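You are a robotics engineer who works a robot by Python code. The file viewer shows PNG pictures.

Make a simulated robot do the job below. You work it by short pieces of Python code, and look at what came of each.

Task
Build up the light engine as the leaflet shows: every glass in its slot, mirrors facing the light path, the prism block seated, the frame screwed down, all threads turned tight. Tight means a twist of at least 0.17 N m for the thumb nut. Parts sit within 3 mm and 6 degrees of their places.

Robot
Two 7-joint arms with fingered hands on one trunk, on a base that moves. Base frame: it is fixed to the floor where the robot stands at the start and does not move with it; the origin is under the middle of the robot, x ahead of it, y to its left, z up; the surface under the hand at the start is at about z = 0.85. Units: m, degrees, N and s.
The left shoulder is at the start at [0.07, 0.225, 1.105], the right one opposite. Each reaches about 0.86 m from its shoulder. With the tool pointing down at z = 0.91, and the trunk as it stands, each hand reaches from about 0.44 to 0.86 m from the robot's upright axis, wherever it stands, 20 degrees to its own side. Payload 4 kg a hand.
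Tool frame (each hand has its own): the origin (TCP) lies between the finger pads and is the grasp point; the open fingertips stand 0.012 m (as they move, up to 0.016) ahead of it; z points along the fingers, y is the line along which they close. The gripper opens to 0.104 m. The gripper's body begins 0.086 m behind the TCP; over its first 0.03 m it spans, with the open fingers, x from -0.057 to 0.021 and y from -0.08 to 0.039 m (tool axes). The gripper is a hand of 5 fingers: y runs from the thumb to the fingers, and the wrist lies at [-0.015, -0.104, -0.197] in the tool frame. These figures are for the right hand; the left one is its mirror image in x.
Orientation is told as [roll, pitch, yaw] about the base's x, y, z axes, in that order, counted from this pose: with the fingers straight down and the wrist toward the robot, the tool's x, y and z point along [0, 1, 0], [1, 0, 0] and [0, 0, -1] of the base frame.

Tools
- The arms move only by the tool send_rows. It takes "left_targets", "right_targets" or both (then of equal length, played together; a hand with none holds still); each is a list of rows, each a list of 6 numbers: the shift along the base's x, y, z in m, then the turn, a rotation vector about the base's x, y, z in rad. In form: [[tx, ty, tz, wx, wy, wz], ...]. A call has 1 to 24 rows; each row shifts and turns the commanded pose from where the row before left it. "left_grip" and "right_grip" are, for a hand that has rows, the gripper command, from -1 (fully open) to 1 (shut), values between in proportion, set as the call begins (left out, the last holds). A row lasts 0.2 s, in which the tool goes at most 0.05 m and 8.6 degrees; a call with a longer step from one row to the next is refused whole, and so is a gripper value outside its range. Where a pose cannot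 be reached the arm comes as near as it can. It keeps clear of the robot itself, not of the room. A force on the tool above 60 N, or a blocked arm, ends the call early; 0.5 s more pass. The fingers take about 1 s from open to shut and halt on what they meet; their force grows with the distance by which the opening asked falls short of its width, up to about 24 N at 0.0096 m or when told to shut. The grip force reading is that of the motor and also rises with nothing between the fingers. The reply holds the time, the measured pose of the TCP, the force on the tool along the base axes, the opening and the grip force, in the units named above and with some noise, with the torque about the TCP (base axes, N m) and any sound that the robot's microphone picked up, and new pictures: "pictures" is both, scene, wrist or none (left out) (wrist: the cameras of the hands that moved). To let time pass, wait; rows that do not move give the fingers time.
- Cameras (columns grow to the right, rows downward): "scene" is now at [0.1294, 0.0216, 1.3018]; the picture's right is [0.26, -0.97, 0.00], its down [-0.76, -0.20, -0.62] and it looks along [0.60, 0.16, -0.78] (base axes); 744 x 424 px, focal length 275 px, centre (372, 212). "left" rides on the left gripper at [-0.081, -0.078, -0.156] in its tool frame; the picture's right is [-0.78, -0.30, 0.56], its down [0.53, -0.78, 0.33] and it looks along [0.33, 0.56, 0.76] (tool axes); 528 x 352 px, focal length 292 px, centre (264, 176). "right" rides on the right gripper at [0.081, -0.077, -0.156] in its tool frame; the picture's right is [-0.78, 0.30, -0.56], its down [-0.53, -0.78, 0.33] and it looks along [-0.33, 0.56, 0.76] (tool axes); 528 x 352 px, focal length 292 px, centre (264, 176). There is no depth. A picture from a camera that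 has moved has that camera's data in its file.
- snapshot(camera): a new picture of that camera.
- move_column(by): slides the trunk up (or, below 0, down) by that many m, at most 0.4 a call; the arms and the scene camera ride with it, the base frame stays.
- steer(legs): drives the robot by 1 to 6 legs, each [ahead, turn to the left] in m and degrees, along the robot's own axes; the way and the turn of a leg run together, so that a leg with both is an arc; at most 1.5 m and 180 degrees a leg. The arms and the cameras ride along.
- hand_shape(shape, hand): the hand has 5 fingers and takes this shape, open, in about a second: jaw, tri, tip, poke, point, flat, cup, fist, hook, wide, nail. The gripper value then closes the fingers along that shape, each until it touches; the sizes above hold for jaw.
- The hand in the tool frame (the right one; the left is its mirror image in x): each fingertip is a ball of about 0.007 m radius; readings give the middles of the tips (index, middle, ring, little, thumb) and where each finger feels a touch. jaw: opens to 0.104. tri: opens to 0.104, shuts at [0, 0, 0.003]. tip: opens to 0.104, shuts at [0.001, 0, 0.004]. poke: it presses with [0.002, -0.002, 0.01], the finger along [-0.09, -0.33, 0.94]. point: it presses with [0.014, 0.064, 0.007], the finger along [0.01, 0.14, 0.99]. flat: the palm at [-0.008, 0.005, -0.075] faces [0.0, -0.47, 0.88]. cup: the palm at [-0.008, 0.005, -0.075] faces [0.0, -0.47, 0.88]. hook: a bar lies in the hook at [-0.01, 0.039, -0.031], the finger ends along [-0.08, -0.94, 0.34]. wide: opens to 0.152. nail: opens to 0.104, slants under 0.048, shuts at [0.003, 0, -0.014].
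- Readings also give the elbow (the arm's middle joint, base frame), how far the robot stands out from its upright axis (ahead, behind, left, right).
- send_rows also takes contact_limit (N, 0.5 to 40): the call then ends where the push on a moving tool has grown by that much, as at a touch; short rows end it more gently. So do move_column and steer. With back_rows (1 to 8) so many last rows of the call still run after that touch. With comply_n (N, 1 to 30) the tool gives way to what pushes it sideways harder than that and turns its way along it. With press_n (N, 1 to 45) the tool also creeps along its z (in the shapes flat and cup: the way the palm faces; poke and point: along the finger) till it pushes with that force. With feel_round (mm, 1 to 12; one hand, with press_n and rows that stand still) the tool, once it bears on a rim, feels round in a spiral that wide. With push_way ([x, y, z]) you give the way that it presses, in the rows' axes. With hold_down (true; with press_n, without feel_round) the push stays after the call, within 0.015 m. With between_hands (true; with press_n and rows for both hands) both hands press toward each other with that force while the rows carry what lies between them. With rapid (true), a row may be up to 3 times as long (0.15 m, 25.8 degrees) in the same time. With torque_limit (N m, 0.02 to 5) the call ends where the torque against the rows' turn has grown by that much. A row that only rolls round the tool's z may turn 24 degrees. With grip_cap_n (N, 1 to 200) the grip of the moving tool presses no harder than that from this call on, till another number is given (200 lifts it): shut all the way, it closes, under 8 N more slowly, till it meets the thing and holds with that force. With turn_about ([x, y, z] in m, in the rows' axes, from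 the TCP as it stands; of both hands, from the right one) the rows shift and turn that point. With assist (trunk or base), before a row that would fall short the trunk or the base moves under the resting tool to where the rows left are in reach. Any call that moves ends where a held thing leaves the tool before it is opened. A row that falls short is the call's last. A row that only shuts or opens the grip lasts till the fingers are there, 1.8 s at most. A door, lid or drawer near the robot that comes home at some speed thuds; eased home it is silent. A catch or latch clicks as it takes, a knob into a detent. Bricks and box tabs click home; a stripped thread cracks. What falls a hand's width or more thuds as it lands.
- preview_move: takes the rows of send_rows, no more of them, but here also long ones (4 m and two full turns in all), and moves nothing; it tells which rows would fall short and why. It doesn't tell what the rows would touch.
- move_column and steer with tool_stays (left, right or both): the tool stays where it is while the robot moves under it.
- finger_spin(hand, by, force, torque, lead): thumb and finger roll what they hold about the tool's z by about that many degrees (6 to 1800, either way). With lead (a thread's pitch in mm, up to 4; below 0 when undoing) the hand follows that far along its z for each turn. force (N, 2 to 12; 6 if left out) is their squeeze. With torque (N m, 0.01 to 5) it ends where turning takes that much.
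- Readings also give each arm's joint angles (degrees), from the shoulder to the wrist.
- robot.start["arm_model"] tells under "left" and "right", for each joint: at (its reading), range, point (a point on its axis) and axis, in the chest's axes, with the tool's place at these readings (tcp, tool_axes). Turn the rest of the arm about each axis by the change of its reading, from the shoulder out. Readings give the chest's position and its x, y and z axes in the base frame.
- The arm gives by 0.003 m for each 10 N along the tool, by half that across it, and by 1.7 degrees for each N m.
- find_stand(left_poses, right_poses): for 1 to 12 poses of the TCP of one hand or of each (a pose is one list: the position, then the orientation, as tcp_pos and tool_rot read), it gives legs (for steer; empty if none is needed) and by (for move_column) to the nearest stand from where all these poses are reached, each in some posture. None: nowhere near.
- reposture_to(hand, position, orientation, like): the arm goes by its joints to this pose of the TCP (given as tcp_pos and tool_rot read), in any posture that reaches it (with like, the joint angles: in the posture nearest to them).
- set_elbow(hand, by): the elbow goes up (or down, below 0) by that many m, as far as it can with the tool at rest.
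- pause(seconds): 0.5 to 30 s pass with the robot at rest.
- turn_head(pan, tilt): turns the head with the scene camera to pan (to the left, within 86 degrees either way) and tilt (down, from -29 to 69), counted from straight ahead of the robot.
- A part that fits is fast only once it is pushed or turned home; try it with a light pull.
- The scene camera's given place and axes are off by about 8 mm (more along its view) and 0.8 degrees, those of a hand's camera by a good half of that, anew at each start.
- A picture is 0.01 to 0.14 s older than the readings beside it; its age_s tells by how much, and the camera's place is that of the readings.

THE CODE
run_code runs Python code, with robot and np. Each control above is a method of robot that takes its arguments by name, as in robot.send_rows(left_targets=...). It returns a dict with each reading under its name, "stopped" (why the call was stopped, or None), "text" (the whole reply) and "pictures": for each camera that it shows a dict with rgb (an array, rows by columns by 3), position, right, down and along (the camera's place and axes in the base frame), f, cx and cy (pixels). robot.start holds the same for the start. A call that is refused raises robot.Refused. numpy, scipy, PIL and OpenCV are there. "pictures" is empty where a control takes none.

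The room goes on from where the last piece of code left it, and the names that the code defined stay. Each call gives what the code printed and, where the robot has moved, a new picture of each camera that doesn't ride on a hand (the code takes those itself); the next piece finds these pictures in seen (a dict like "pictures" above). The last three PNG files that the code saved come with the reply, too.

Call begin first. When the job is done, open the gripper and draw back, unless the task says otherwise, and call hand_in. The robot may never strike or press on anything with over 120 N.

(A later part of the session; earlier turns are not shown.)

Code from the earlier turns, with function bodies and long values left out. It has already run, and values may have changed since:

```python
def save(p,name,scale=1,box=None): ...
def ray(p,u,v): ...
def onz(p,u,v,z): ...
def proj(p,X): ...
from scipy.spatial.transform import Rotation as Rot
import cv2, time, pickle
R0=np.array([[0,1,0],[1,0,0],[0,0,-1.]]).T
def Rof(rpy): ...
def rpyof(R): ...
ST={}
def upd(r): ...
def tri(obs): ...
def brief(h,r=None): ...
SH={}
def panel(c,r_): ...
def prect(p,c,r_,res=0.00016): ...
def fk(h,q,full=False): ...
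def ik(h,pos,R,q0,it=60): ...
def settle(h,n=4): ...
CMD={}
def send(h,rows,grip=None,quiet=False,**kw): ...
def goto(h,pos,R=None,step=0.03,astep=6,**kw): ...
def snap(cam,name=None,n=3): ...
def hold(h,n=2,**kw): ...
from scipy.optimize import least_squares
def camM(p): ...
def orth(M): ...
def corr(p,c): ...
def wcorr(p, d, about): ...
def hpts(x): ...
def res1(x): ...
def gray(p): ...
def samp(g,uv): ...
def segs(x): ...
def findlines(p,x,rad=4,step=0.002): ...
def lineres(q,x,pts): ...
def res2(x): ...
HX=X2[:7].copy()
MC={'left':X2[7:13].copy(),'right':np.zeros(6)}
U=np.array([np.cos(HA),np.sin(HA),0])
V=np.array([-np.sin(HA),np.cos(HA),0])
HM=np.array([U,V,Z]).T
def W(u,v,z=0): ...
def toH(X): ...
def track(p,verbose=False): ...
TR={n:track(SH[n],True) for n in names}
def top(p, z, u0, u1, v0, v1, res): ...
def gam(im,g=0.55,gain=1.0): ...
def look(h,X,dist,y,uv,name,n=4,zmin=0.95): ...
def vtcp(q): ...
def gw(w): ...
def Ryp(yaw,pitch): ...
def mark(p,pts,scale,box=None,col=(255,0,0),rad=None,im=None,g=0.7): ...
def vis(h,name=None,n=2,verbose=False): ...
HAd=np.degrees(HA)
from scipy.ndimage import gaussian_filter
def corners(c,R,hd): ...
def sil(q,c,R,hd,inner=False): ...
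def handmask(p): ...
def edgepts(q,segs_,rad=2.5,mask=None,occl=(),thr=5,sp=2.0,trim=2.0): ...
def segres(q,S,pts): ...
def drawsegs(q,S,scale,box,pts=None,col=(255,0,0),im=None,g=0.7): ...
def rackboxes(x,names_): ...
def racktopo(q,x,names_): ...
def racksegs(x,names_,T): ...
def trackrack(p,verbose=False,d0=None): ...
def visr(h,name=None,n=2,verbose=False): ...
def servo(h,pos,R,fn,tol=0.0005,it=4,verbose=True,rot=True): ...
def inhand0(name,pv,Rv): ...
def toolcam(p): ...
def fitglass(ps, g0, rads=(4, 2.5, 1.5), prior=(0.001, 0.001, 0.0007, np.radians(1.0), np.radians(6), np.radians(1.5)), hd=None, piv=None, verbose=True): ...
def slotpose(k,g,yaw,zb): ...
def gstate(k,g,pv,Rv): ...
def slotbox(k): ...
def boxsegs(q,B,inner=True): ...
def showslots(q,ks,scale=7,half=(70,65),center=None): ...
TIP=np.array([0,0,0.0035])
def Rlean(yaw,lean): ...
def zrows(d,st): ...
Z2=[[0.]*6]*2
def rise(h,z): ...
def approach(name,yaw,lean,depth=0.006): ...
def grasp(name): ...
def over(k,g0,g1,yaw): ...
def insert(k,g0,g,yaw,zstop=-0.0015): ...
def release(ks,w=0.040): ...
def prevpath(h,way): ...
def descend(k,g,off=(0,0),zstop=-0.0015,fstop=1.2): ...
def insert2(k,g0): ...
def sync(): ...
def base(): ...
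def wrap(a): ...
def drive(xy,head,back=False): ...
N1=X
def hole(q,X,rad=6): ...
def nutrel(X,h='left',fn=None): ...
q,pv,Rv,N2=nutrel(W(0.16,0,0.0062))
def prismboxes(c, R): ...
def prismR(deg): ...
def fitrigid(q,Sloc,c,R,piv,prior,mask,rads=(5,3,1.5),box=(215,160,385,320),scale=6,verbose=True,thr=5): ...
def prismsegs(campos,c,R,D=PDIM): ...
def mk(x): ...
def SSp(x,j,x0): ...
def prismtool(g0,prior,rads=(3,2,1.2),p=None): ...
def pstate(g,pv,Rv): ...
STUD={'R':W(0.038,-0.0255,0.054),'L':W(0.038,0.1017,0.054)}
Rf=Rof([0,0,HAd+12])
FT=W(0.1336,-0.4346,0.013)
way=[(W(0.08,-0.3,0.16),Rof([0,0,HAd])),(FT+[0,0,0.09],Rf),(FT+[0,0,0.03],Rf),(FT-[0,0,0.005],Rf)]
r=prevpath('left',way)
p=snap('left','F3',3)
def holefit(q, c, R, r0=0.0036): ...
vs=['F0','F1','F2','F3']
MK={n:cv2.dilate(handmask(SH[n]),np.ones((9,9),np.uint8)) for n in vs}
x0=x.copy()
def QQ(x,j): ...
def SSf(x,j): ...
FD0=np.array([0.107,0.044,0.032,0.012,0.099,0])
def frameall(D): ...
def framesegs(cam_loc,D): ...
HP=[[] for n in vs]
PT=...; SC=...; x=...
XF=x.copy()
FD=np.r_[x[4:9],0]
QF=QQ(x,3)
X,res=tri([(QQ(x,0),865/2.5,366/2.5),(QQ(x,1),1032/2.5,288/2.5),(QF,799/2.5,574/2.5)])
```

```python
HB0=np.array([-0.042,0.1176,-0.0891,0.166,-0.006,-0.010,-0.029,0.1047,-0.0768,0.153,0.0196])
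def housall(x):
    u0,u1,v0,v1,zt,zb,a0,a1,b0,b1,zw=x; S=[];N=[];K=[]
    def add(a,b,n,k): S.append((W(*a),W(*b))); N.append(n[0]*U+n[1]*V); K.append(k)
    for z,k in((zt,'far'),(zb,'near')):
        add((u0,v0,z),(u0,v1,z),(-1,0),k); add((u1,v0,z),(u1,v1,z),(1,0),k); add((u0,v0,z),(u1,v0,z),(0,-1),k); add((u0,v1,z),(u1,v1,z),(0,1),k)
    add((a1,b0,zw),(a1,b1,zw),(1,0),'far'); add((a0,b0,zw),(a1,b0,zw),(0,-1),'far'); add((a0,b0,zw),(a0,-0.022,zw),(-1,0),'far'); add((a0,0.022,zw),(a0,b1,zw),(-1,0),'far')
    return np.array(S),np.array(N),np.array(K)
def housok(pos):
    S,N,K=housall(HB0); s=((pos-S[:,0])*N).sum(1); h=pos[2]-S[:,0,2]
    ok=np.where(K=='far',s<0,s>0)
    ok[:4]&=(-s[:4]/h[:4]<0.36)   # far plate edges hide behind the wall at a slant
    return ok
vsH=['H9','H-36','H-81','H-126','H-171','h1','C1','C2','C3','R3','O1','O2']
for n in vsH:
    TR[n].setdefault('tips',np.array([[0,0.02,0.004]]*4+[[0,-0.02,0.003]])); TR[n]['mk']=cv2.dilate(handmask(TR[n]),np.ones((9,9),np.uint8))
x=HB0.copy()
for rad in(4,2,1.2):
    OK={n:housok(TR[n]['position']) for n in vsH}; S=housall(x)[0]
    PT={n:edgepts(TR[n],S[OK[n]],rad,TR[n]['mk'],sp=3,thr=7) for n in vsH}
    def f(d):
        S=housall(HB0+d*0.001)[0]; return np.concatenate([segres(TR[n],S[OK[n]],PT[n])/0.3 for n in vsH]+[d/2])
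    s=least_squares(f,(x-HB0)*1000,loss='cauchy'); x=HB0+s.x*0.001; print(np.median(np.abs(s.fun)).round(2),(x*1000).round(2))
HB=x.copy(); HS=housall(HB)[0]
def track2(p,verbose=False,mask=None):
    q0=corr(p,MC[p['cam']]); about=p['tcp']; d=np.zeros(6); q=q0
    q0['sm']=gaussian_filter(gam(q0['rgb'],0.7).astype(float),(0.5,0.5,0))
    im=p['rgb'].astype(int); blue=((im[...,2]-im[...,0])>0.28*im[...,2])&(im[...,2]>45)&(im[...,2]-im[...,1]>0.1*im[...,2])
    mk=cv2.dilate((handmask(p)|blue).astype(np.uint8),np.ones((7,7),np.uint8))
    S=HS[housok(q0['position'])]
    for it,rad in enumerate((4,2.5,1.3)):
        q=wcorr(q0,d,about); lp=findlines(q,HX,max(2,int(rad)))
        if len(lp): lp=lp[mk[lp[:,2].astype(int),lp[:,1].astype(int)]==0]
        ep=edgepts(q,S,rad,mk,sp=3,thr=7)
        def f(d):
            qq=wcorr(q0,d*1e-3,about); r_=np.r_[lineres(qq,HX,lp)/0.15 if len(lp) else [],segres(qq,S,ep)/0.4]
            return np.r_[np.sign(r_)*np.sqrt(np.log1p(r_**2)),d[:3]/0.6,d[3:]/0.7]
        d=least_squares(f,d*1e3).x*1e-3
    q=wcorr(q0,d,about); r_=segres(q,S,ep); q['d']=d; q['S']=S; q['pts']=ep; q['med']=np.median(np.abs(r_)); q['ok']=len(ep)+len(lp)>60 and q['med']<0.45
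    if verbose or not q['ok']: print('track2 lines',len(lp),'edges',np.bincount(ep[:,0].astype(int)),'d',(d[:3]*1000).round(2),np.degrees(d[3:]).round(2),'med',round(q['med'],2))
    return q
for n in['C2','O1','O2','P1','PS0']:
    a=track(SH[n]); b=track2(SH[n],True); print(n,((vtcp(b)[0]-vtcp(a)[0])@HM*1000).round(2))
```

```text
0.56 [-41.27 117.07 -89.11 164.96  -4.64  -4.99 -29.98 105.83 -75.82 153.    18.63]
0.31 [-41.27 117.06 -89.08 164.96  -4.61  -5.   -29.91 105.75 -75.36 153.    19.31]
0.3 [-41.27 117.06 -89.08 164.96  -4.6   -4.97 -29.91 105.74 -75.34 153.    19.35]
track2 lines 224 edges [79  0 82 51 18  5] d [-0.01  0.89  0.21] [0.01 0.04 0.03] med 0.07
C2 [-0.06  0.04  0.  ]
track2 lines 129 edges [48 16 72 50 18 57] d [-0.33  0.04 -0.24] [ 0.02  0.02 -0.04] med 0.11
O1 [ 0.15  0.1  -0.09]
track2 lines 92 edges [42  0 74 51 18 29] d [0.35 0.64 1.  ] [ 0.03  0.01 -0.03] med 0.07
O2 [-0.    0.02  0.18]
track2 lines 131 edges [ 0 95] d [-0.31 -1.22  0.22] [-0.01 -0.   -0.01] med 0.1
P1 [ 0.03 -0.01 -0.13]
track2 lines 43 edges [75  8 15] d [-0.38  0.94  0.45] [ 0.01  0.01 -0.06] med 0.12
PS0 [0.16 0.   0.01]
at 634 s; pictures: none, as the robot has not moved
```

```python
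FC=W(*XF[:3]); FR=prismR(XF[3]); pv,Rv=vtcp(QF)
Rf=Rof([0,0,HAd+XF[3]]); Tf=FC+[0,0,0.0095]-Rf@np.array([0.0003,0,0.004])
e=Tf-pv; w=Rot.from_matrix(Rf@Rv.T).as_rotvec(); print(e@HM,np.degrees(w))
r=send('left',[list(map(float,np.r_[e[:2],0,w]))]+zrows(e[2],0.005)+Z2,contact_limit=3,quiet=True); assert not r['stopped']; print(r.get('left_touch'))
def frametool(g0,prior,rads=(4,2,1.2),p=None):
    p=snap('left') if p is None else p; q=toolcam(p); mk=cv2.dilate(handmask(p),np.ones((15,15),np.uint8))
    g,im=fitrigid(q,framesegs(g0[1].T@(q['position']-g0[0]),FD),g0[0],g0[1],TIP,prior,mk,rads=rads,box=(200,80,528,352),scale=3.5)
    c=g[0]-0.0636*g[1][:,1]; c2,r_=holefit(q,c,g[1]); print('hole',((c2-c)@g[1]*1000).round(2),round(r_*2000,1),'centre',(g[0]*1000).round(2),'rot',np.degrees(Rot.from_matrix(g[1]@R0.T).as_rotvec()).round(2))
    return g,im
g0=(Rf.T@(FC-Tf),Rf.T@FR)
g,im=frametool(g0,(0.002,0.002,0.002,0.004,0.004,0.02))
e=Rf@(g[0]-g0[0])
if np.linalg.norm(e[:2])>0.0008: send('left',[[float(e[0]),float(e[1]),0,0,0,0]]+Z2,quiet=True)
r=send('left',[[0.]*6]*6,grip=1,grip_cap_n=14)
gF,im=frametool(g0,(0.002,0.002,0.002,0.01,0.01,0.03)); im.save('a.png')
assert 0.005<ST['left_grip_width']<0.016
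r=send('left',zrows(0.012,0.003)+zrows(0.03,0.01)+Z2)
gF2,im=frametool(gF,(0.002,0.002,0.002,0.03,0.03,0.03)); im.save('b.png')
```

```text
[ 0.0007 -0.0025 -0.0328] [-0.1636  0.2175  0.1675]
None
fit d [ 0.04  0.61 -0.1 ] [-0.2  -0.34 -0.11] n [ 89  70   0  19 126  98] med 0.1
hole [ 0.05 -0.15 -0.  ] 7.4 centre [ 0.28  0.64 13.4 ] rot [-0.2  -0.34 -0.11]
   | left_mean force: [0.17, 0.08, 0.35]
   | left_touch: [[-0.0096, 0.0046, 0.0034], [0.0078, 0.0052, 0.0028], -, -, [-0.0002, -0.0084, 0.0021]]
   | right_mean force: [-0.04, -0.14, -0.08]
   | left joints allow a turn about the tool's z of: [60.0, -20.0]
left t=638.7 p=[ 0.5534 -0.0825  0.87  ] rot=[0.2, 0.2, 20.2] F=[0.1, 0.2, 1.0] T=[0.0, -0.01, 0.03] w=0.0098 gf=14.1
fit d [-0.21 -1.91 -0.  ] [-0.13 -0.31  0.51] n [ 93  71   0  27 168 100] med 0.14
hole [-0.04 -0.13  0.  ] 7.4 centre [ 0.04 -1.88 13.5 ] rot [-0.13 -0.31  0.51]
   | left_mean force: [0.27, -0.54, -0.79]
   | left_touch: [[-0.0092, 0.0045, 0.0042], [0.008, 0.005, 0.0028], -, -, [-0.0013, -0.0097, 0.0026]]
   | right_mean force: [-0.12, 0.18, -0.06]
   | left joints allow a turn about the tool's z of: [70.0, -30.0]
left t=640.9 p=[ 0.553  -0.0839  0.9111] rot=[0.2, 0.2, 20.2] F=[0.4, -0.2, 0.1] T=[0.03, 0.03, 0.02] w=0.0098 gf=14.0
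fit d [ 0.22 -0.19 -0.46] [ 1.82 -0.02  0.53] n [ 93  72   0  27 168 100] med 0.1
hole [-0.14 -0.42  0.  ] 7.4 centre [ 0.27 -2.39 12.98] rot [ 1.69 -0.34  1.03]
at 641 s; pictures: scene, a.png, b.png
```

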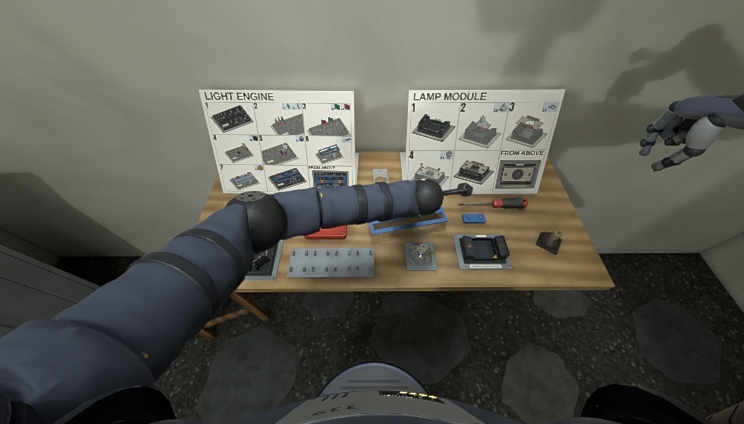

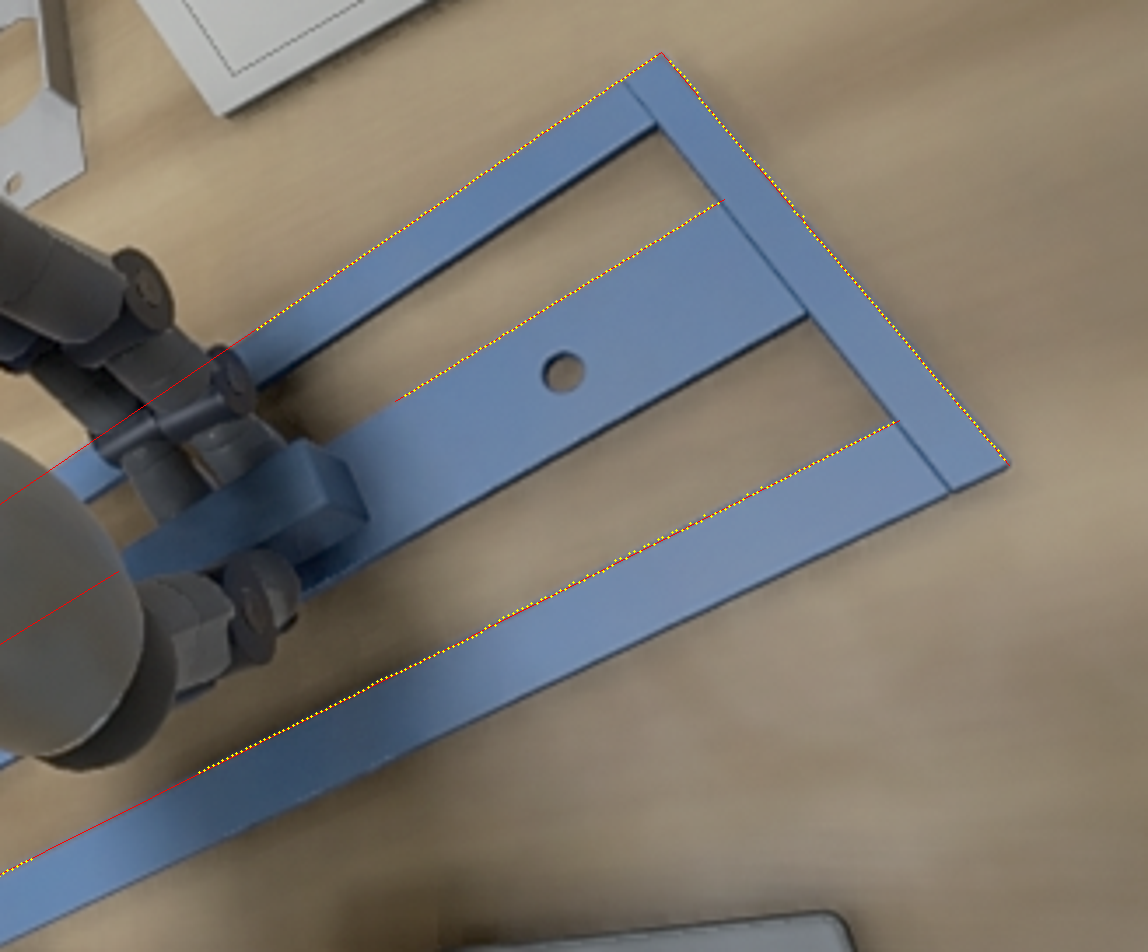

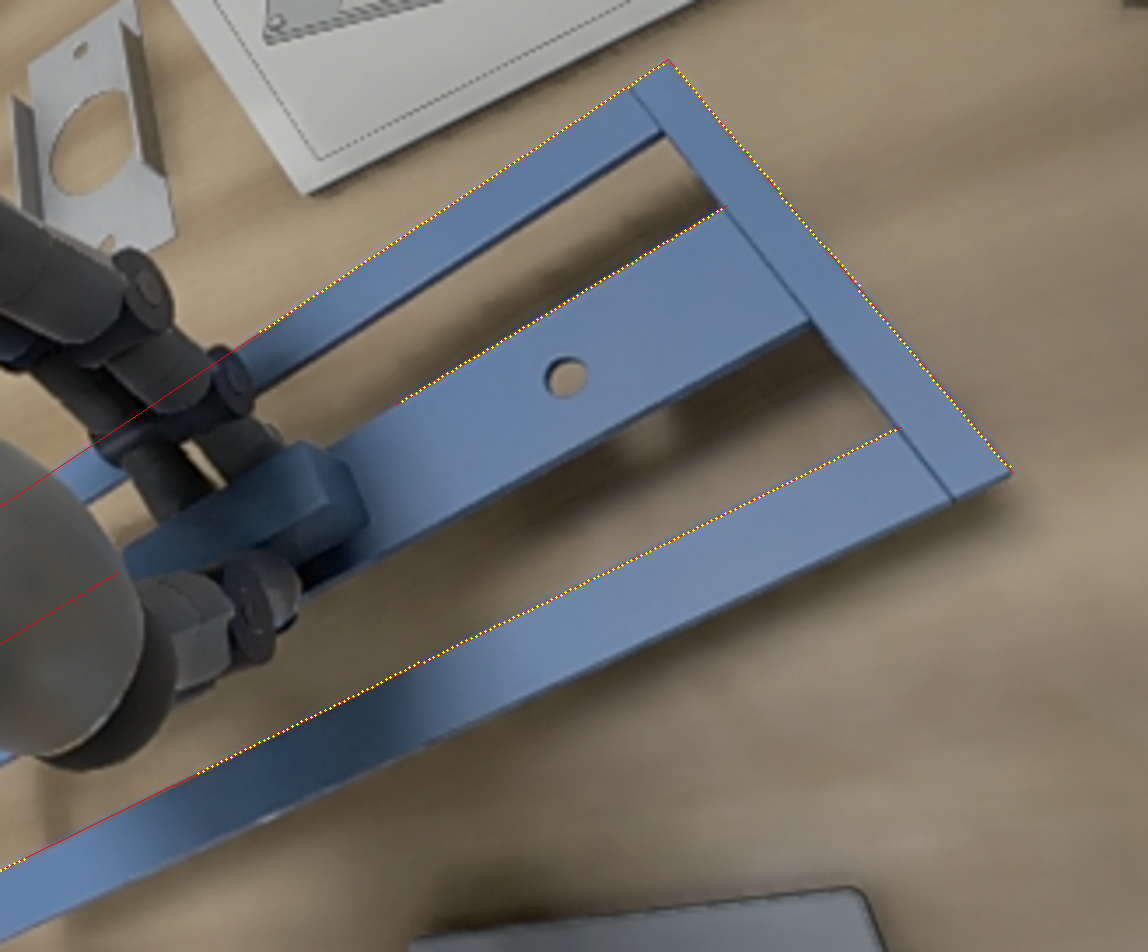

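```python
FS=W(0.038,0.0381,0)
def fpose(g,z):
    Rt=HM@g[1].T; return FS+[0,0,z]-Rt@g[0],Rt
T,Rt=fpose(gF2,0.08); print(rpyof(Rt))
way=[(W(0.10,-0.42,0.15),CMD['left'][1]),(W(0.06,-0.2,0.16),Rt),(T+[0,0,0.06],Rt),(T,Rt),(T-[0,0,0.04],Rt)]
r=prevpath('left',way); assert 'every row' in r['text']
for X,R in way[:3]: goto('left',X,R,step=0.02,astep=3,quiet=True)
goto('left',*way[3],step=0.01,quiet=True); hold('left'); brief('left')
def vis2(h,name=None,n=2,verbose=False):
    q=track2(snap(h,name,n),verbose); pv,Rv=vtcp(q); return q,pv,Rv
def fstate(g,pv,Rv):
    c=pv+Rv@g[0]; R=Rv@g[1]
    return ((c-0.0636*R[:,1]-STUD['R'])@HM*1000).round(2),((c+0.0636*R[:,1]-STUD['L'])@HM*1000).round(2),np.degrees(Rot.from_matrix(R@HM.T).as_rotvec()@HM).round(2)
q,pv,Rv=vis2('left','FP0',3,True); g,im=frametool(gF2,(0.002,0.002,0.001,0.03,0.03,0.03),p=SH['FP0']); print(fstate(g,pv,Rv),ST['left_joint angles'])
drawsegs(q,q['S'],3.5,(200,80,528,352),q['pts'],col=(0,255,0),im=im).save('a.png')
```

```text
[ 0.3202 -1.6946  9.1139]
7 every row is in reach
left fingertips at the last pose, as now bent (base frame): [[0.403, 0.366, 0.909], [0.401, 0.383, 0.909], [0.382, 0.396, 0.978], [0.379, 0.408, 0.983], [0.379, 0.371, 0.91]]
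left t=650.6 p=[0.3937 0.3722 0.9519] rot=[0.2, -1.8, 9.0] F=[-0.4, 0.5, -0.7] T=[0.0, 0.04, 0.01] w=0.0092 gf=13.7
track2 lines 22 edges [40 53 33 20] d [1.08 0.81 0.19] [ 0.02  0.   -0.04] med 0.09
fit d [-0.4   0.14  0.54] [-0.15  0.45 -1.76] n [ 91  71   0  27 172  98] med 0.08
hole [-0.29  0.14  0.  ] 7.1 centre [-0.13 -2.24 13.52] rot [ 1.54  0.09 -0.73]
(array([ 3.16, -0.77, 23.82]), array([-0.45, -0.82, 24.14]), array([ 0.15, -0.37,  1.63])) [60.1, 80.0, -95.3, 113.0, 27.5, -36.6, 68.7]
at 651 s; pictures: scene, a.png
```

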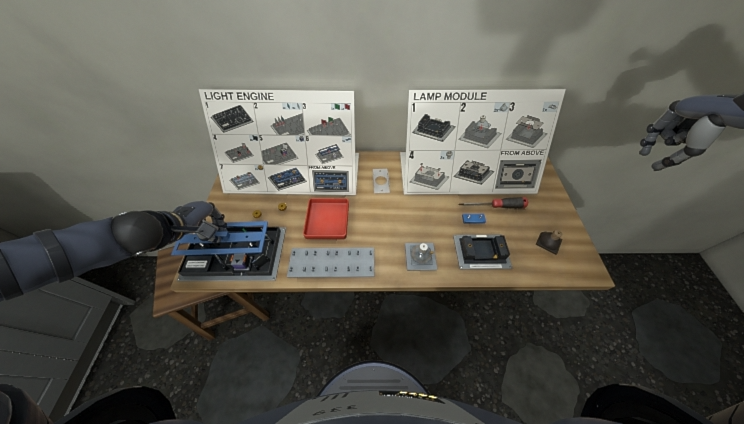

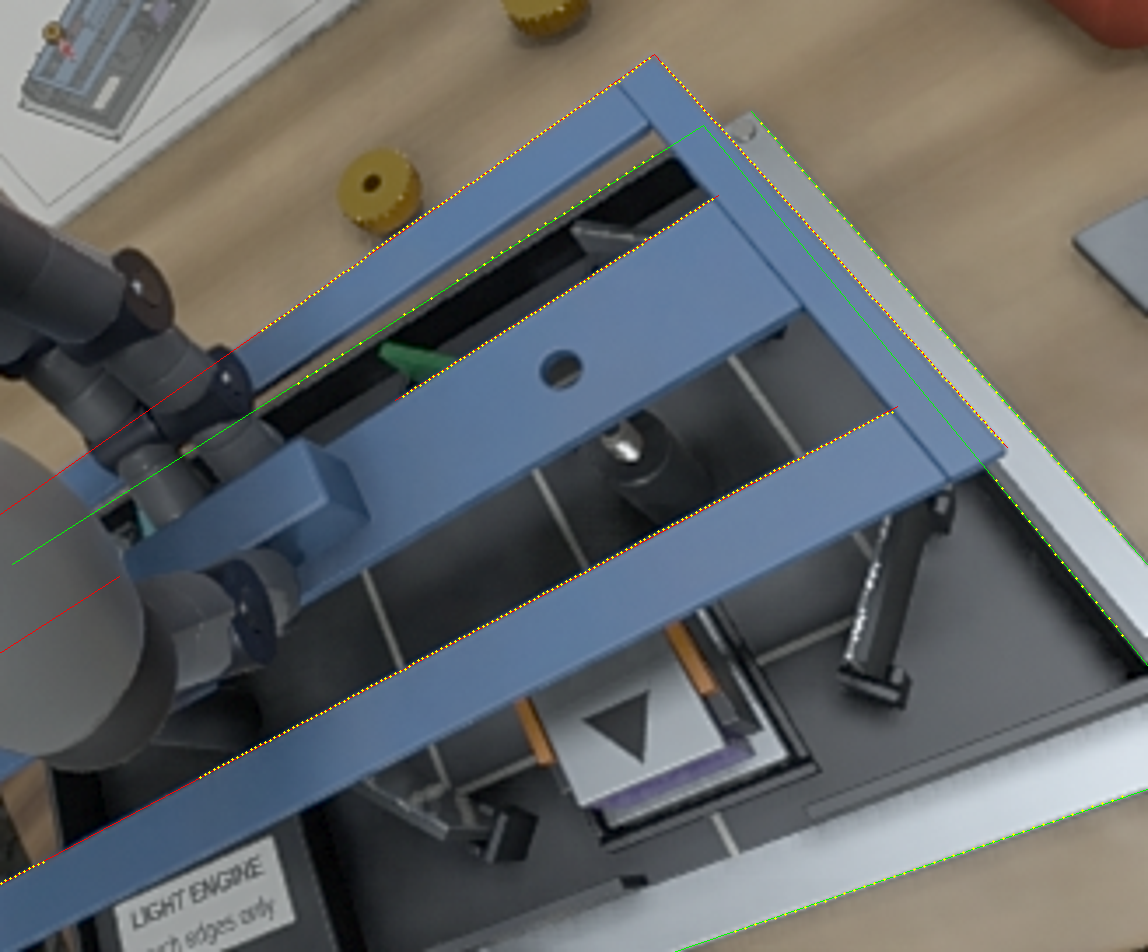

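```python
import io,contextlib
def fmeas(g,n=2):
    q,pv,Rv=vis2('left','FP',n); assert q['ok']
    with contextlib.redirect_stdout(io.StringIO()): g,im=frametool(g,(0.002,0.002,0.001,0.03,0.03,0.03),p=SH['FP'])
    return q,pv,Rv,g,im
def fmove(g,pv,Rv,z,gain=1.0,rot=True):
    c=pv+Rv@g[0]; w=Rot.from_matrix(HM@(Rv@g[1]).T).as_rotvec()*gain if rot else np.zeros(3)
    e=FS+[0,0,z]-c; e[:2]*=gain
    e=e+(Rv@g[0]-Rot.from_rotvec(w).as_matrix()@Rv@g[0])
    n=int(max(1,np.ceil(abs(e[2])/0.005)))
    return send('left',[list(map(float,np.r_[e,w]/n))]*n+[[0.]*6]*3,quiet=True)
fmove(g,pv,Rv,0.068); q,pv,Rv,g,im=fmeas(g); print(fstate(g,pv,Rv))
for i in range(6):
    a,b,w=fstate(g,pv,Rv)
    fmove(g,pv,Rv,0.060,0.8,rot=np.abs(w).max()>0.25); q,pv,Rv,g,im=fmeas(g); a,b,w=fstate(g,pv,Rv); print(a,b,w,ST['left_mean force'])
    if max(np.hypot(*a[:2]),np.hypot(*b[:2]))<0.6: break
im.save('a.png'); mark(q,[STUD['R']],12,(335,160,395,215),rad=0.0022).save('b.png')
```

```text
(array([-1.3 ,  2.28, 14.06]), array([ 0.44,  2.27, 14.31]), array([ 0.11, -0.  , -0.79]))
[-1.08 -2.    7.23] [-0.54 -2.    7.76] [ 0.24  0.08 -0.24] [-0.07, -0.22, -0.9]
[-0.8   1.11  4.62] [-0.18  1.1   4.75] [ 0.06 -0.06 -0.28] [-0.06, -0.03, -0.96]
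[ 0.24 -0.03  5.42] [ 1.01 -0.03  5.47] [ 0.02 -0.08 -0.35] [-0.05, -0.29, -0.78]
[-0.07 -0.02  6.18] [-0.33 -0.02  6.11] [-0.03 -0.01  0.12] [-0.26, 0.02, -0.32]
at 656 s; pictures: scene, a.png, b.png
```

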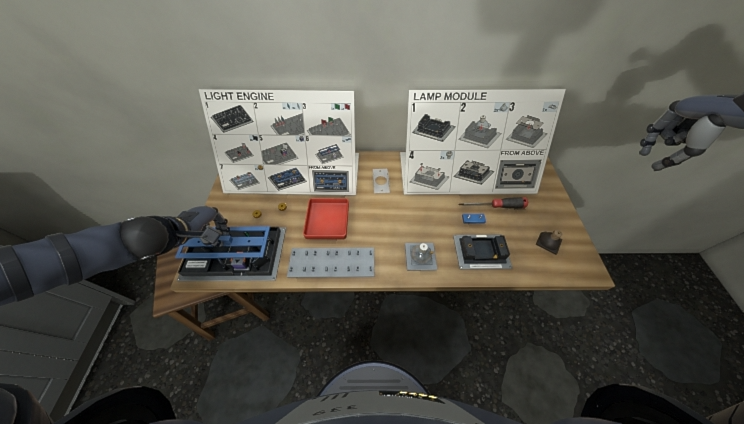

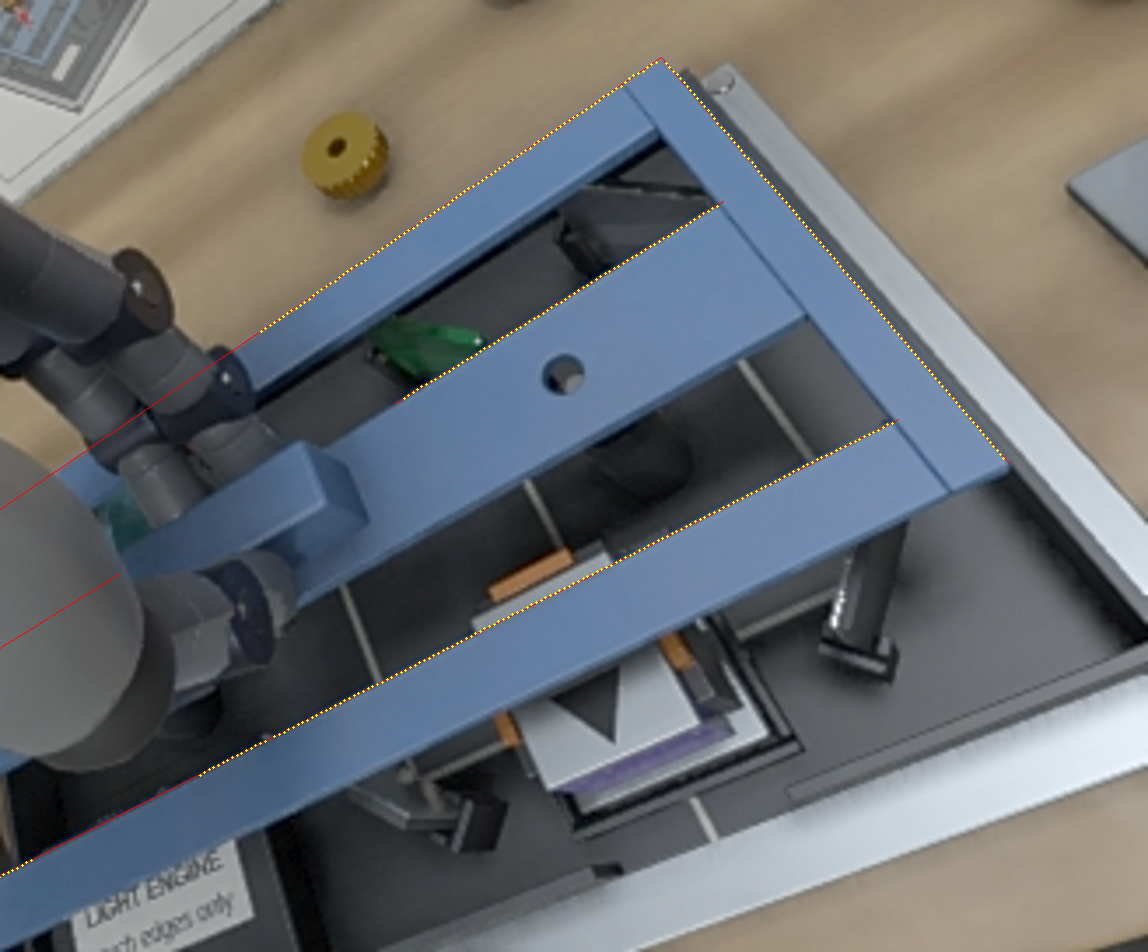

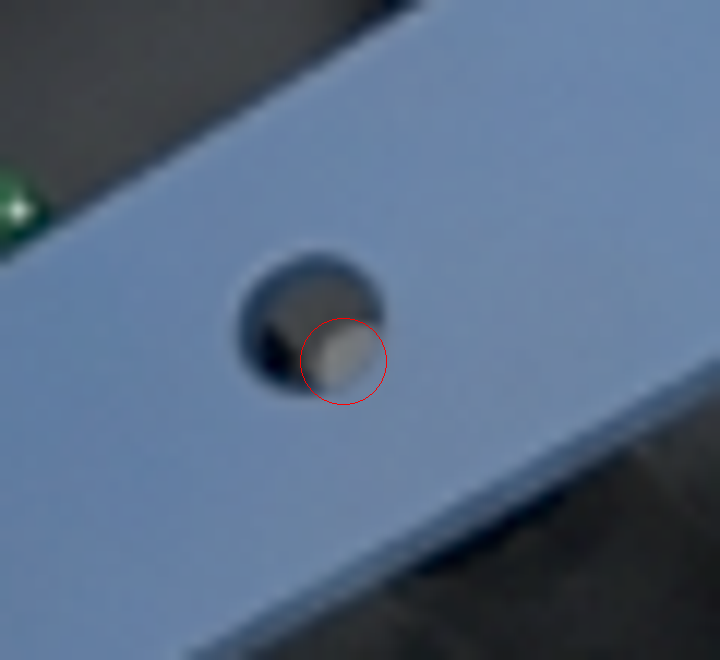

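```python
for i in range(16):
    a,b,w=fstate(g,pv,Rv); m=(a+b)/2000
    lat=-0.5*(m[0]*U+m[1]*V) if np.hypot(*m[:2])>0.0005 else np.zeros(3)
    r=send('left',[[float(lat[0]),float(lat[1]),-0.0015,0,0,0]]+[[0.]*6]*3,quiet=True)
    q,pv,Rv,g,im=fmeas(g,1); a,b,w=fstate(g,pv,Rv); F=np.array(ST['left_mean force']); print(a,b,w,(F@HM).round(2))
    if r['stopped'] or F[2]>1.2 or np.abs(w[:2]).max()>1.5: break
im.save('a.png')
```

```text
[0.08 0.24 4.78] [-0.17  0.24  4.53] [-0.11  0.07  0.11] [-0.1   0.19 -0.51]
[-1.37  0.22  3.02] [1.3  0.19 3.43] [ 0.19  0.1  -1.2 ] [ 0.01  0.17 -0.78]
[-0.96  0.04  1.21] [0.79 0.02 2.88] [ 0.76  0.33 -0.78] [-0.06 -0.35 -0.15]
[-0.89 -0.02  0.01] [ 0.77 -0.03  1.08] [ 0.48  0.31 -0.75] [-0.19  0.07 -0.53]
[-0.89  0.25 -1.11] [ 0.6   0.24 -0.54] [ 0.26  0.73 -0.67] [-0.32  0.3  -0.44]
[-0.8   0.14 -2.51] [ 0.65  0.13 -1.84] [ 0.31  0.69 -0.65] [-0.05  0.15 -0.88]
[-0.47  0.05 -3.99] [ 0.8   0.04 -3.09] [ 0.41  0.6  -0.57] [-0.58  0.08 -0.77]
[-0.55  0.15 -4.96] [ 0.68  0.14 -4.4 ] [ 0.26  0.82 -0.55] [-0.64  0.07 -0.91]
[-0.25 -0.01 -7.21] [ 0.76 -0.02 -5.83] [ 0.62  0.2  -0.46] [-0.5  -0.08 -1.01]
[-0.19 -0.06 -9.09] [ 0.97 -0.07 -8.32] [ 0.34 -0.66 -0.52] [ 0.38 -0.04 -0.49]
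[-0.78 -0.21 -9.05] [ 0.49 -0.22 -8.34] [ 0.32 -0.45 -0.57] [0.68 0.27 1.89]
at 666 s; pictures: scene, a.png
```

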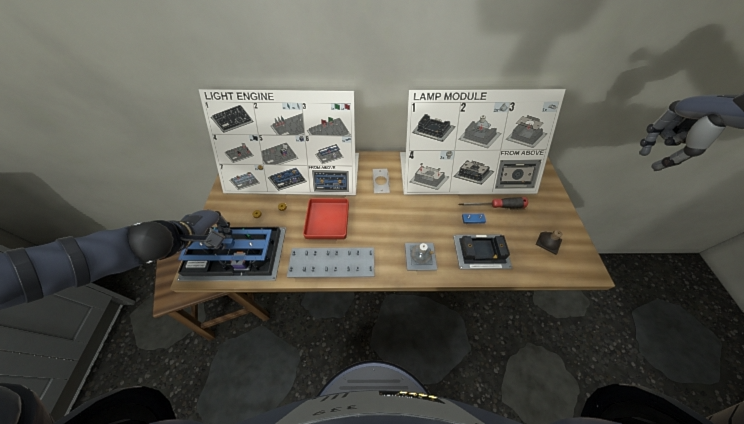

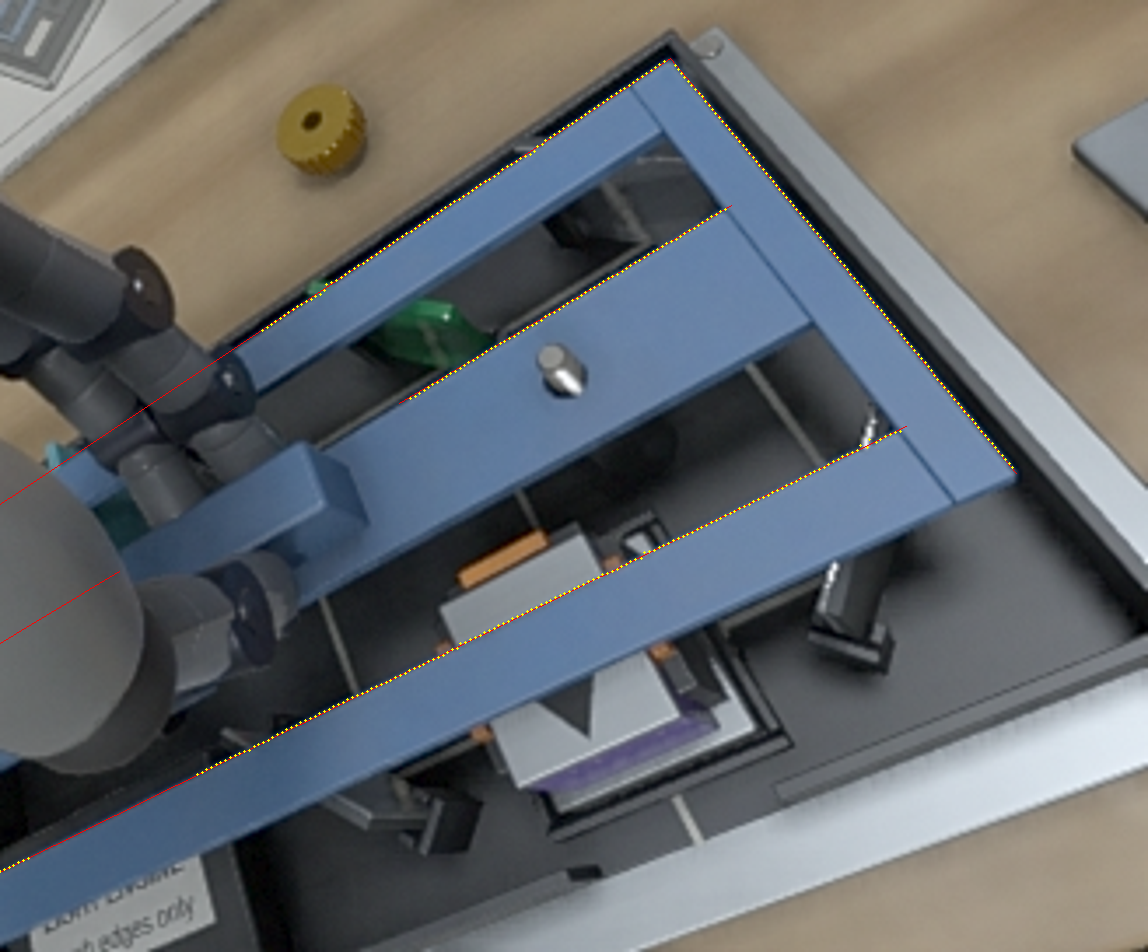

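```python
r=send('left',[[0.]*6]*4,grip=gw(0.028),quiet=True); print(ST['left_grip_width'],r.get('left_touch'),ST['left_mean force'])
r=send('left',zrows(0.015,0.004)+zrows(0.07,0.015)+Z2,quiet=True)
r=upd(robot.hand_shape(shape='tip',hand='left'))
send('left',Z2*2,grip=gw(0.033),quiet=True)
p=look('left',W(0.04,0.03,0.03),0.28,-55,(400,190),'O3'); q=track2(p,True); TR['O3']=q
def checkframe(q,z=0.0453):
    c=FS+[0,0,z]
    g,im=fitrigid(q,framesegs(HM.T@(q['position']-c),FD),c,HM,c,(0.002,0.002,0.003,0.03,0.03,0.03),cv2.dilate(handmask(q),np.ones((9,9),np.uint8)),rads=(3,2,1.2),box=(270,20,528,352),scale=4)
    print('frame centre',(toH(g[0])*1000).round(2),np.degrees(Rot.from_matrix(g[1]@HM.T).as_rotvec()@HM).round(2)); return im
im=checkframe(q); mark(q,[STUD['L'],STUD['R']],4,(270,20,528,352),(0,255,0),0.0022,im).save('a.png')
```

```text
0.0297 None [0.27, -0.07, 0.78]
track2 lines 22 edges [41  0 75 11 17 29] d [ 0.33 -0.3   0.27] [-0.02  0.01 -0.02] med 0.08
fit d [-0.9   0.95  1.1 ] [ 0.13  0.14 -0.19] n [157  40  60  48 176  68] med 0.14
frame centre [37.24 39.17 46.4 ] [ 0.15  0.12 -0.19]
at 676 s; pictures: scene, a.png
```

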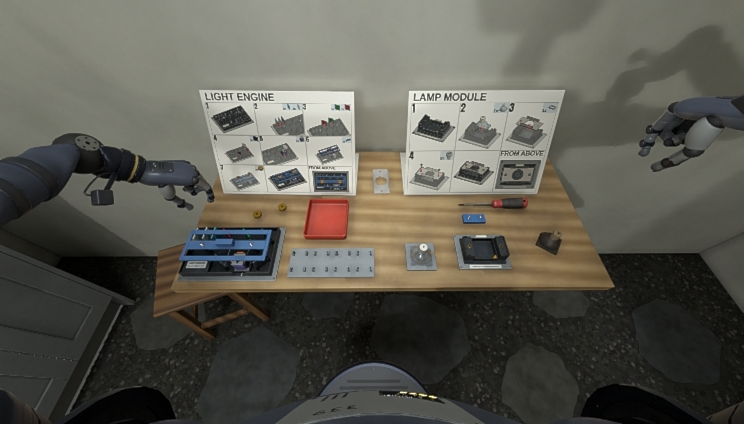

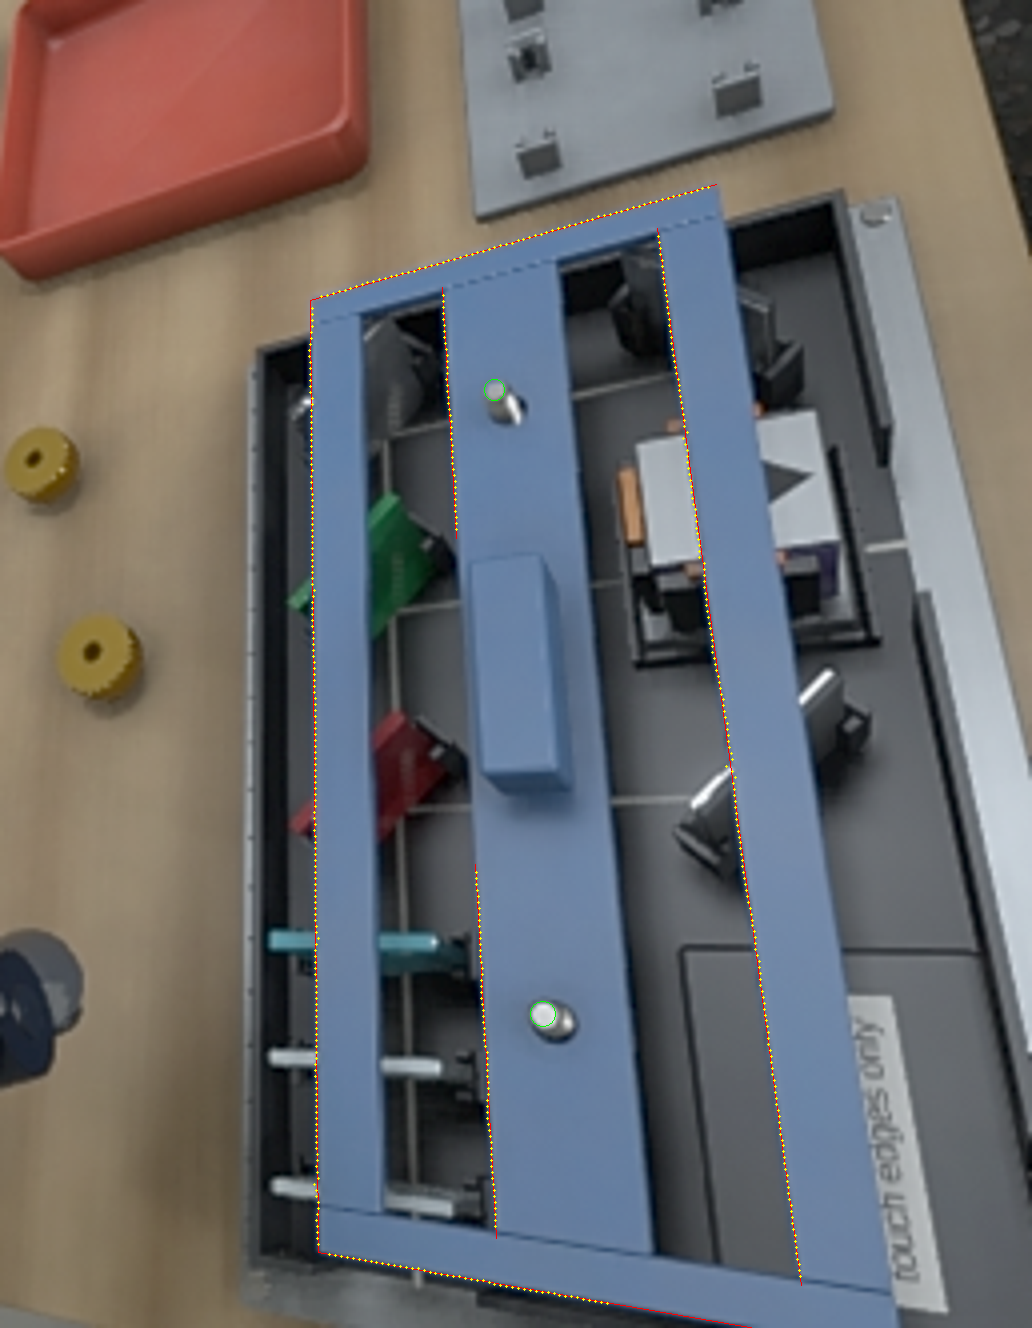

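```python
for k,X in(('N1',N1),('N2',N2)):
    c,r_=holefit(TR['O3'],X,HM,0.003); print(k,toH(c)*1000,r_*2000)
    if k=='N2': N2=c
def nuttool(c0,p=None,R=None):
    p=snap('left') if p is None else p; q=toolcam(p); uv=hole(q,c0); o,d=ray(q,*uv); c=o+d*(c0[2]-o[2])/d[2]
    c,r_=holefit(q,c,np.eye(3) if R is None else R,0.003)
    circ=[c+0.012*np.array([np.cos(a),np.sin(a),0]) for a in np.linspace(0,2*np.pi,49)]; circ2=[X+[0,0,0.011] for X in circ]
    im=drawsegs(q,list(zip(circ[:-1],circ[1:])),10,(230,190,320,280)); drawsegs(q,list(zip(circ2[:-1],circ2[1:]))[::2],10,(230,190,320,280),im=im,col=(0,200,255)); mark(q,[c],10,(230,190,320,280),(0,255,0),None,im)
    return c,r_,im
def nutapproach(N,yaw):
    Rn=Rof([0,0,yaw]); Tn=N-[0,0,0.0050]-Rn@TIP
    rise('left',0.12); goto('left',Tn+[0,0,0.11]-0.02*U,Rn,grip=gw(0.033),quiet=True); goto('left',Tn+[0,0,0.022],Rn,step=0.012,quiet=True); hold('left')
    q,pv,Rv=vis2('left',None,3,True); c,r_=holefit(q,onz(q,*hole(q,N),N[2]),HM,0.003); print('nut',toH(c)*1000,'tcp',toH(pv)*1000)
    e=c-[0,0,0.0050]-Rv@TIP-pv
    r=send('left',[list(map(float,np.r_[e[:2],0,0,0,0]))]+zrows(e[2],0.004)+Z2,contact_limit=3,quiet=True); assert not r['stopped']
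    for i in range(3):
        q,pv,Rv=vis2('left',None,3,True); c,r_=holefit(q,onz(q,*hole(q,N),N[2]),HM,0.003); ct=Rv.T@(c-pv); print('nut top in tool',ct*1000,toH(pv)[2],toH(ST['left_tcp_pos'])[2],r.get('left_touch'))
        e=c-[0,0,0.0050]-Rv@TIP-pv
        if np.hypot(*e[:2])<0.0006 or i==2: break
        r=send('left',[list(map(float,np.r_[0.8*e[:2],0,0,0,0]))]+Z2,quiet=True)
    return ct,q
ct,q=nutapproach(N1,HAd-40); save(gam(q['rgb'],0.7),'a.png',2.5)
```

```text
N1 [186.8375 -67.869    6.2013] 5.80664842059632
N2 [160.6858   2.6476   6.2   ] 5.926636429221097
track2 lines 0 edges [36 45 25] d [-0.89  0.06 -0.14] [-0.   -0.    0.02] med 0.04
nut [186.6725 -68.1305   6.2013] tcp [184.8237 -66.0999  27.0485]
track2 lines 0 edges [36 46 24] d [-0.37  1.83  0.1 ] [ 0.   -0.01 -0.02] med 0.03
nut top in tool [-1.3128 -1.1407 -2.0308] 0.004166525734742299 0.003970519218771118 None
track2 lines 0 edges [36 47 24] d [-0.68  0.93  0.03] [ 0.   -0.01  0.  ] med 0.03
nut top in tool [-0.4962 -0.4001 -1.869 ] 0.004330978103945671 0.003970519218771118 None
track2 lines 0 edges [36 48 24] d [1.11 0.96 0.73] [ 0.01 -0.02 -0.01] med 0.05
nut top in tool [ 0.3698  0.3598 -1.8823] 0.004321337659696001 0.004770519218771141 None
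at 684 s; pictures: scene, a.png
```

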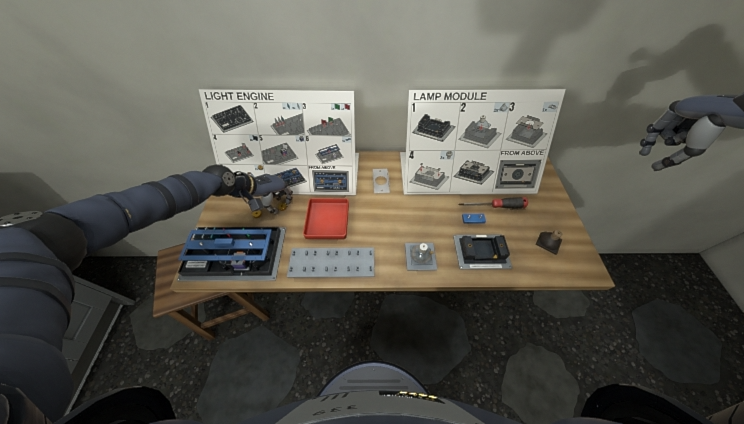

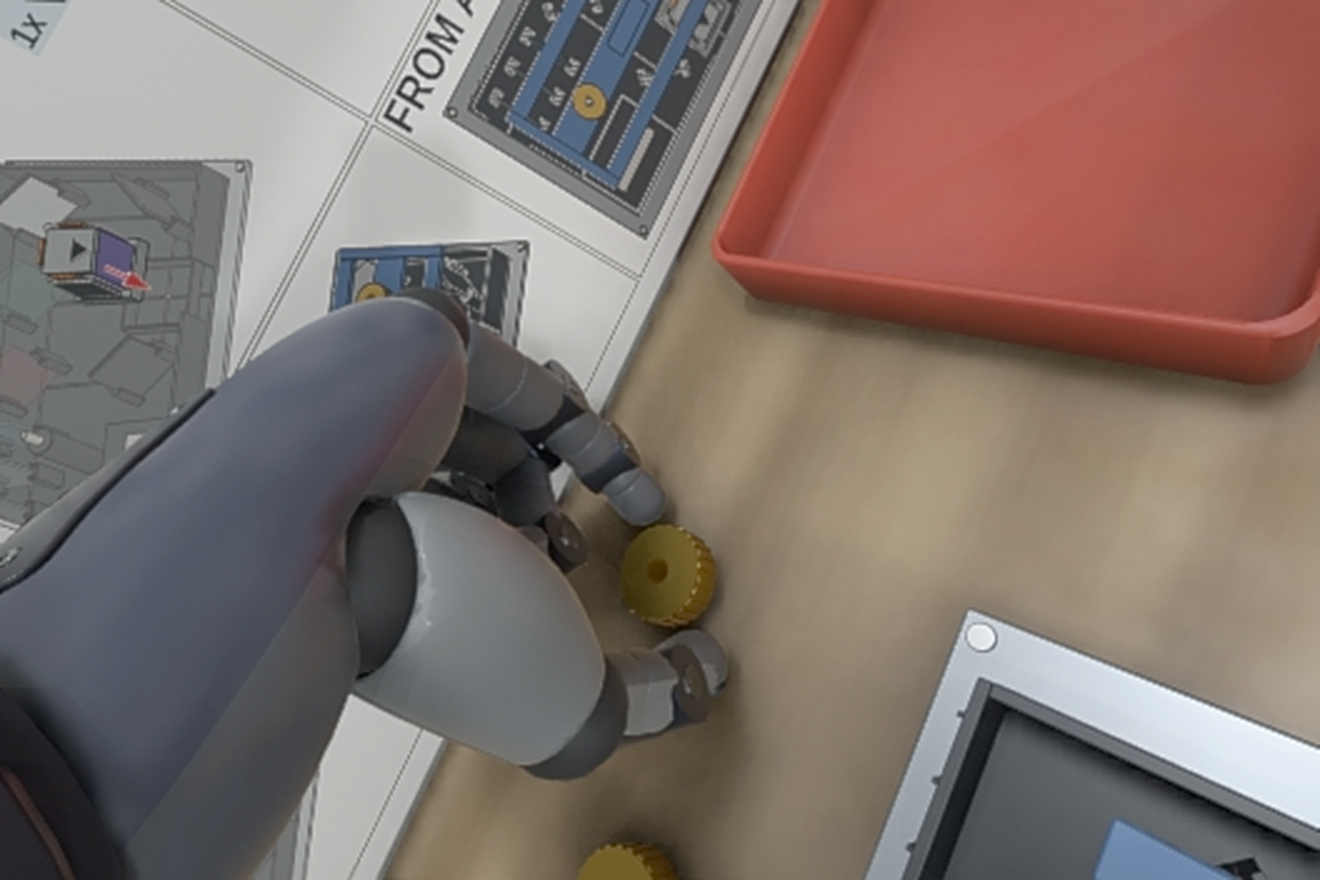

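```python
def nutgrasp(ct):
    r=send('left',[[0.]*6]*6,grip=1,grip_cap_n=8,quiet=True); print(ST['left_grip_width'],r.get('left_touch'),ST['left_mean force'])
    assert 0.016<ST['left_grip_width']<0.026
    c1,r_,im1=nuttool(ct); print('gripped',c1*1000,r_*2000)
    r=send('left',zrows(0.012,0.003)+zrows(0.10,0.015)+Z2,quiet=True); print(ST['left_grip_width'],r.get('left_touch'))
    c2,r_,im2=nuttool(c1); print('lifted',c2*1000,r_*2000)
    return c2,im1
def nutover(k,c,yaw):
    Rn=Rof([0,0,yaw]); b=c+[0,0,0.016]; T=STUD[k]-Rn@b
    r=prevpath('left',[(T+[0,0,0.045],Rn),(T-[0,0,0.008],Rn)]); assert 'every row' in r['text']
    goto('left',T+[0,0,0.045],Rn,step=0.02,quiet=True); goto('left',T+[0,0,0.010],Rn,step=0.008,quiet=True); hold('left')
    for i in range(7):
        q,pv,Rv=vis2('left','NP',3,i==0); assert q['ok']; c,r_,im=nuttool(c,SH['NP']); e=STUD[k]-(pv+Rv@(c+[0,0,0.016])); print((-e@HM*1000).round(2),(c*1000).round(2),rpyof(Rv).round(1))
        if np.hypot(*e[:2])<0.00045 and e[2]>-0.0035: break
        send('left',[list(map(float,np.r_[0.75*e[:2],e[2]+0.0025,0,0,0]))]+Z2,quiet=True)
    return c,q,im
c,im1=nutgrasp(ct)
c,q,im=nutover('R',c,HAd-40)
save(np.hstack([np.array(im1),np.array(im)]),'a.png',0.75); drawsegs(q,q['S'],2.5,(0,0,528,352),q['pts']).save('b.png'); print(ST['left_joint angles'])
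```

```text
0.0214 [[-0.0009, 0.0116, 0.0039], None, None, None, [0.0, -0.0126, 0.0033]] [0.16, -0.19, -0.1]
gripped [ 0.0185  0.0661 -1.8823] 6.001937504934689
0.0197 [[-0.0007, 0.0111, 0.004], None, None, None, [-0.0006, -0.0131, 0.0024]]
lifted [-0.6934 -0.3136 -1.8823] 6.3513701169796395
3 every row is in reach
left fingertips at the last pose, as now bent (base frame): [[0.413, 0.302, 0.916], [0.402, 0.321, 0.978], [0.41, 0.335, 0.986], [0.415, 0.346, 0.99], [0.384, 0.32, 0.917]]
track2 lines 19 edges [58 49  0 14] d [0.04 1.36 0.3 ] [0.01 0.   0.01] med 0.08
[-1.23  1.16 10.04] [-0.72 -0.38 -1.88] [ -0.2  -0.  -31.9]
[1.42 0.05 2.86] [-0.72 -0.39 -1.88] [ -0.2   0.1 -31.9]
[-0.49 -0.1   1.87] [-0.72 -0.38 -1.88] [ -0.2   0.  -31.8]
[0.21 0.08 2.78] [-0.71 -0.39 -1.88] [ -0.3   0.1 -31.8]
[67.5, 72.9, -103.8, 103.3, 80.2, -20.9, -9.4]
at 696 s; pictures: scene, a.png, b.png
```

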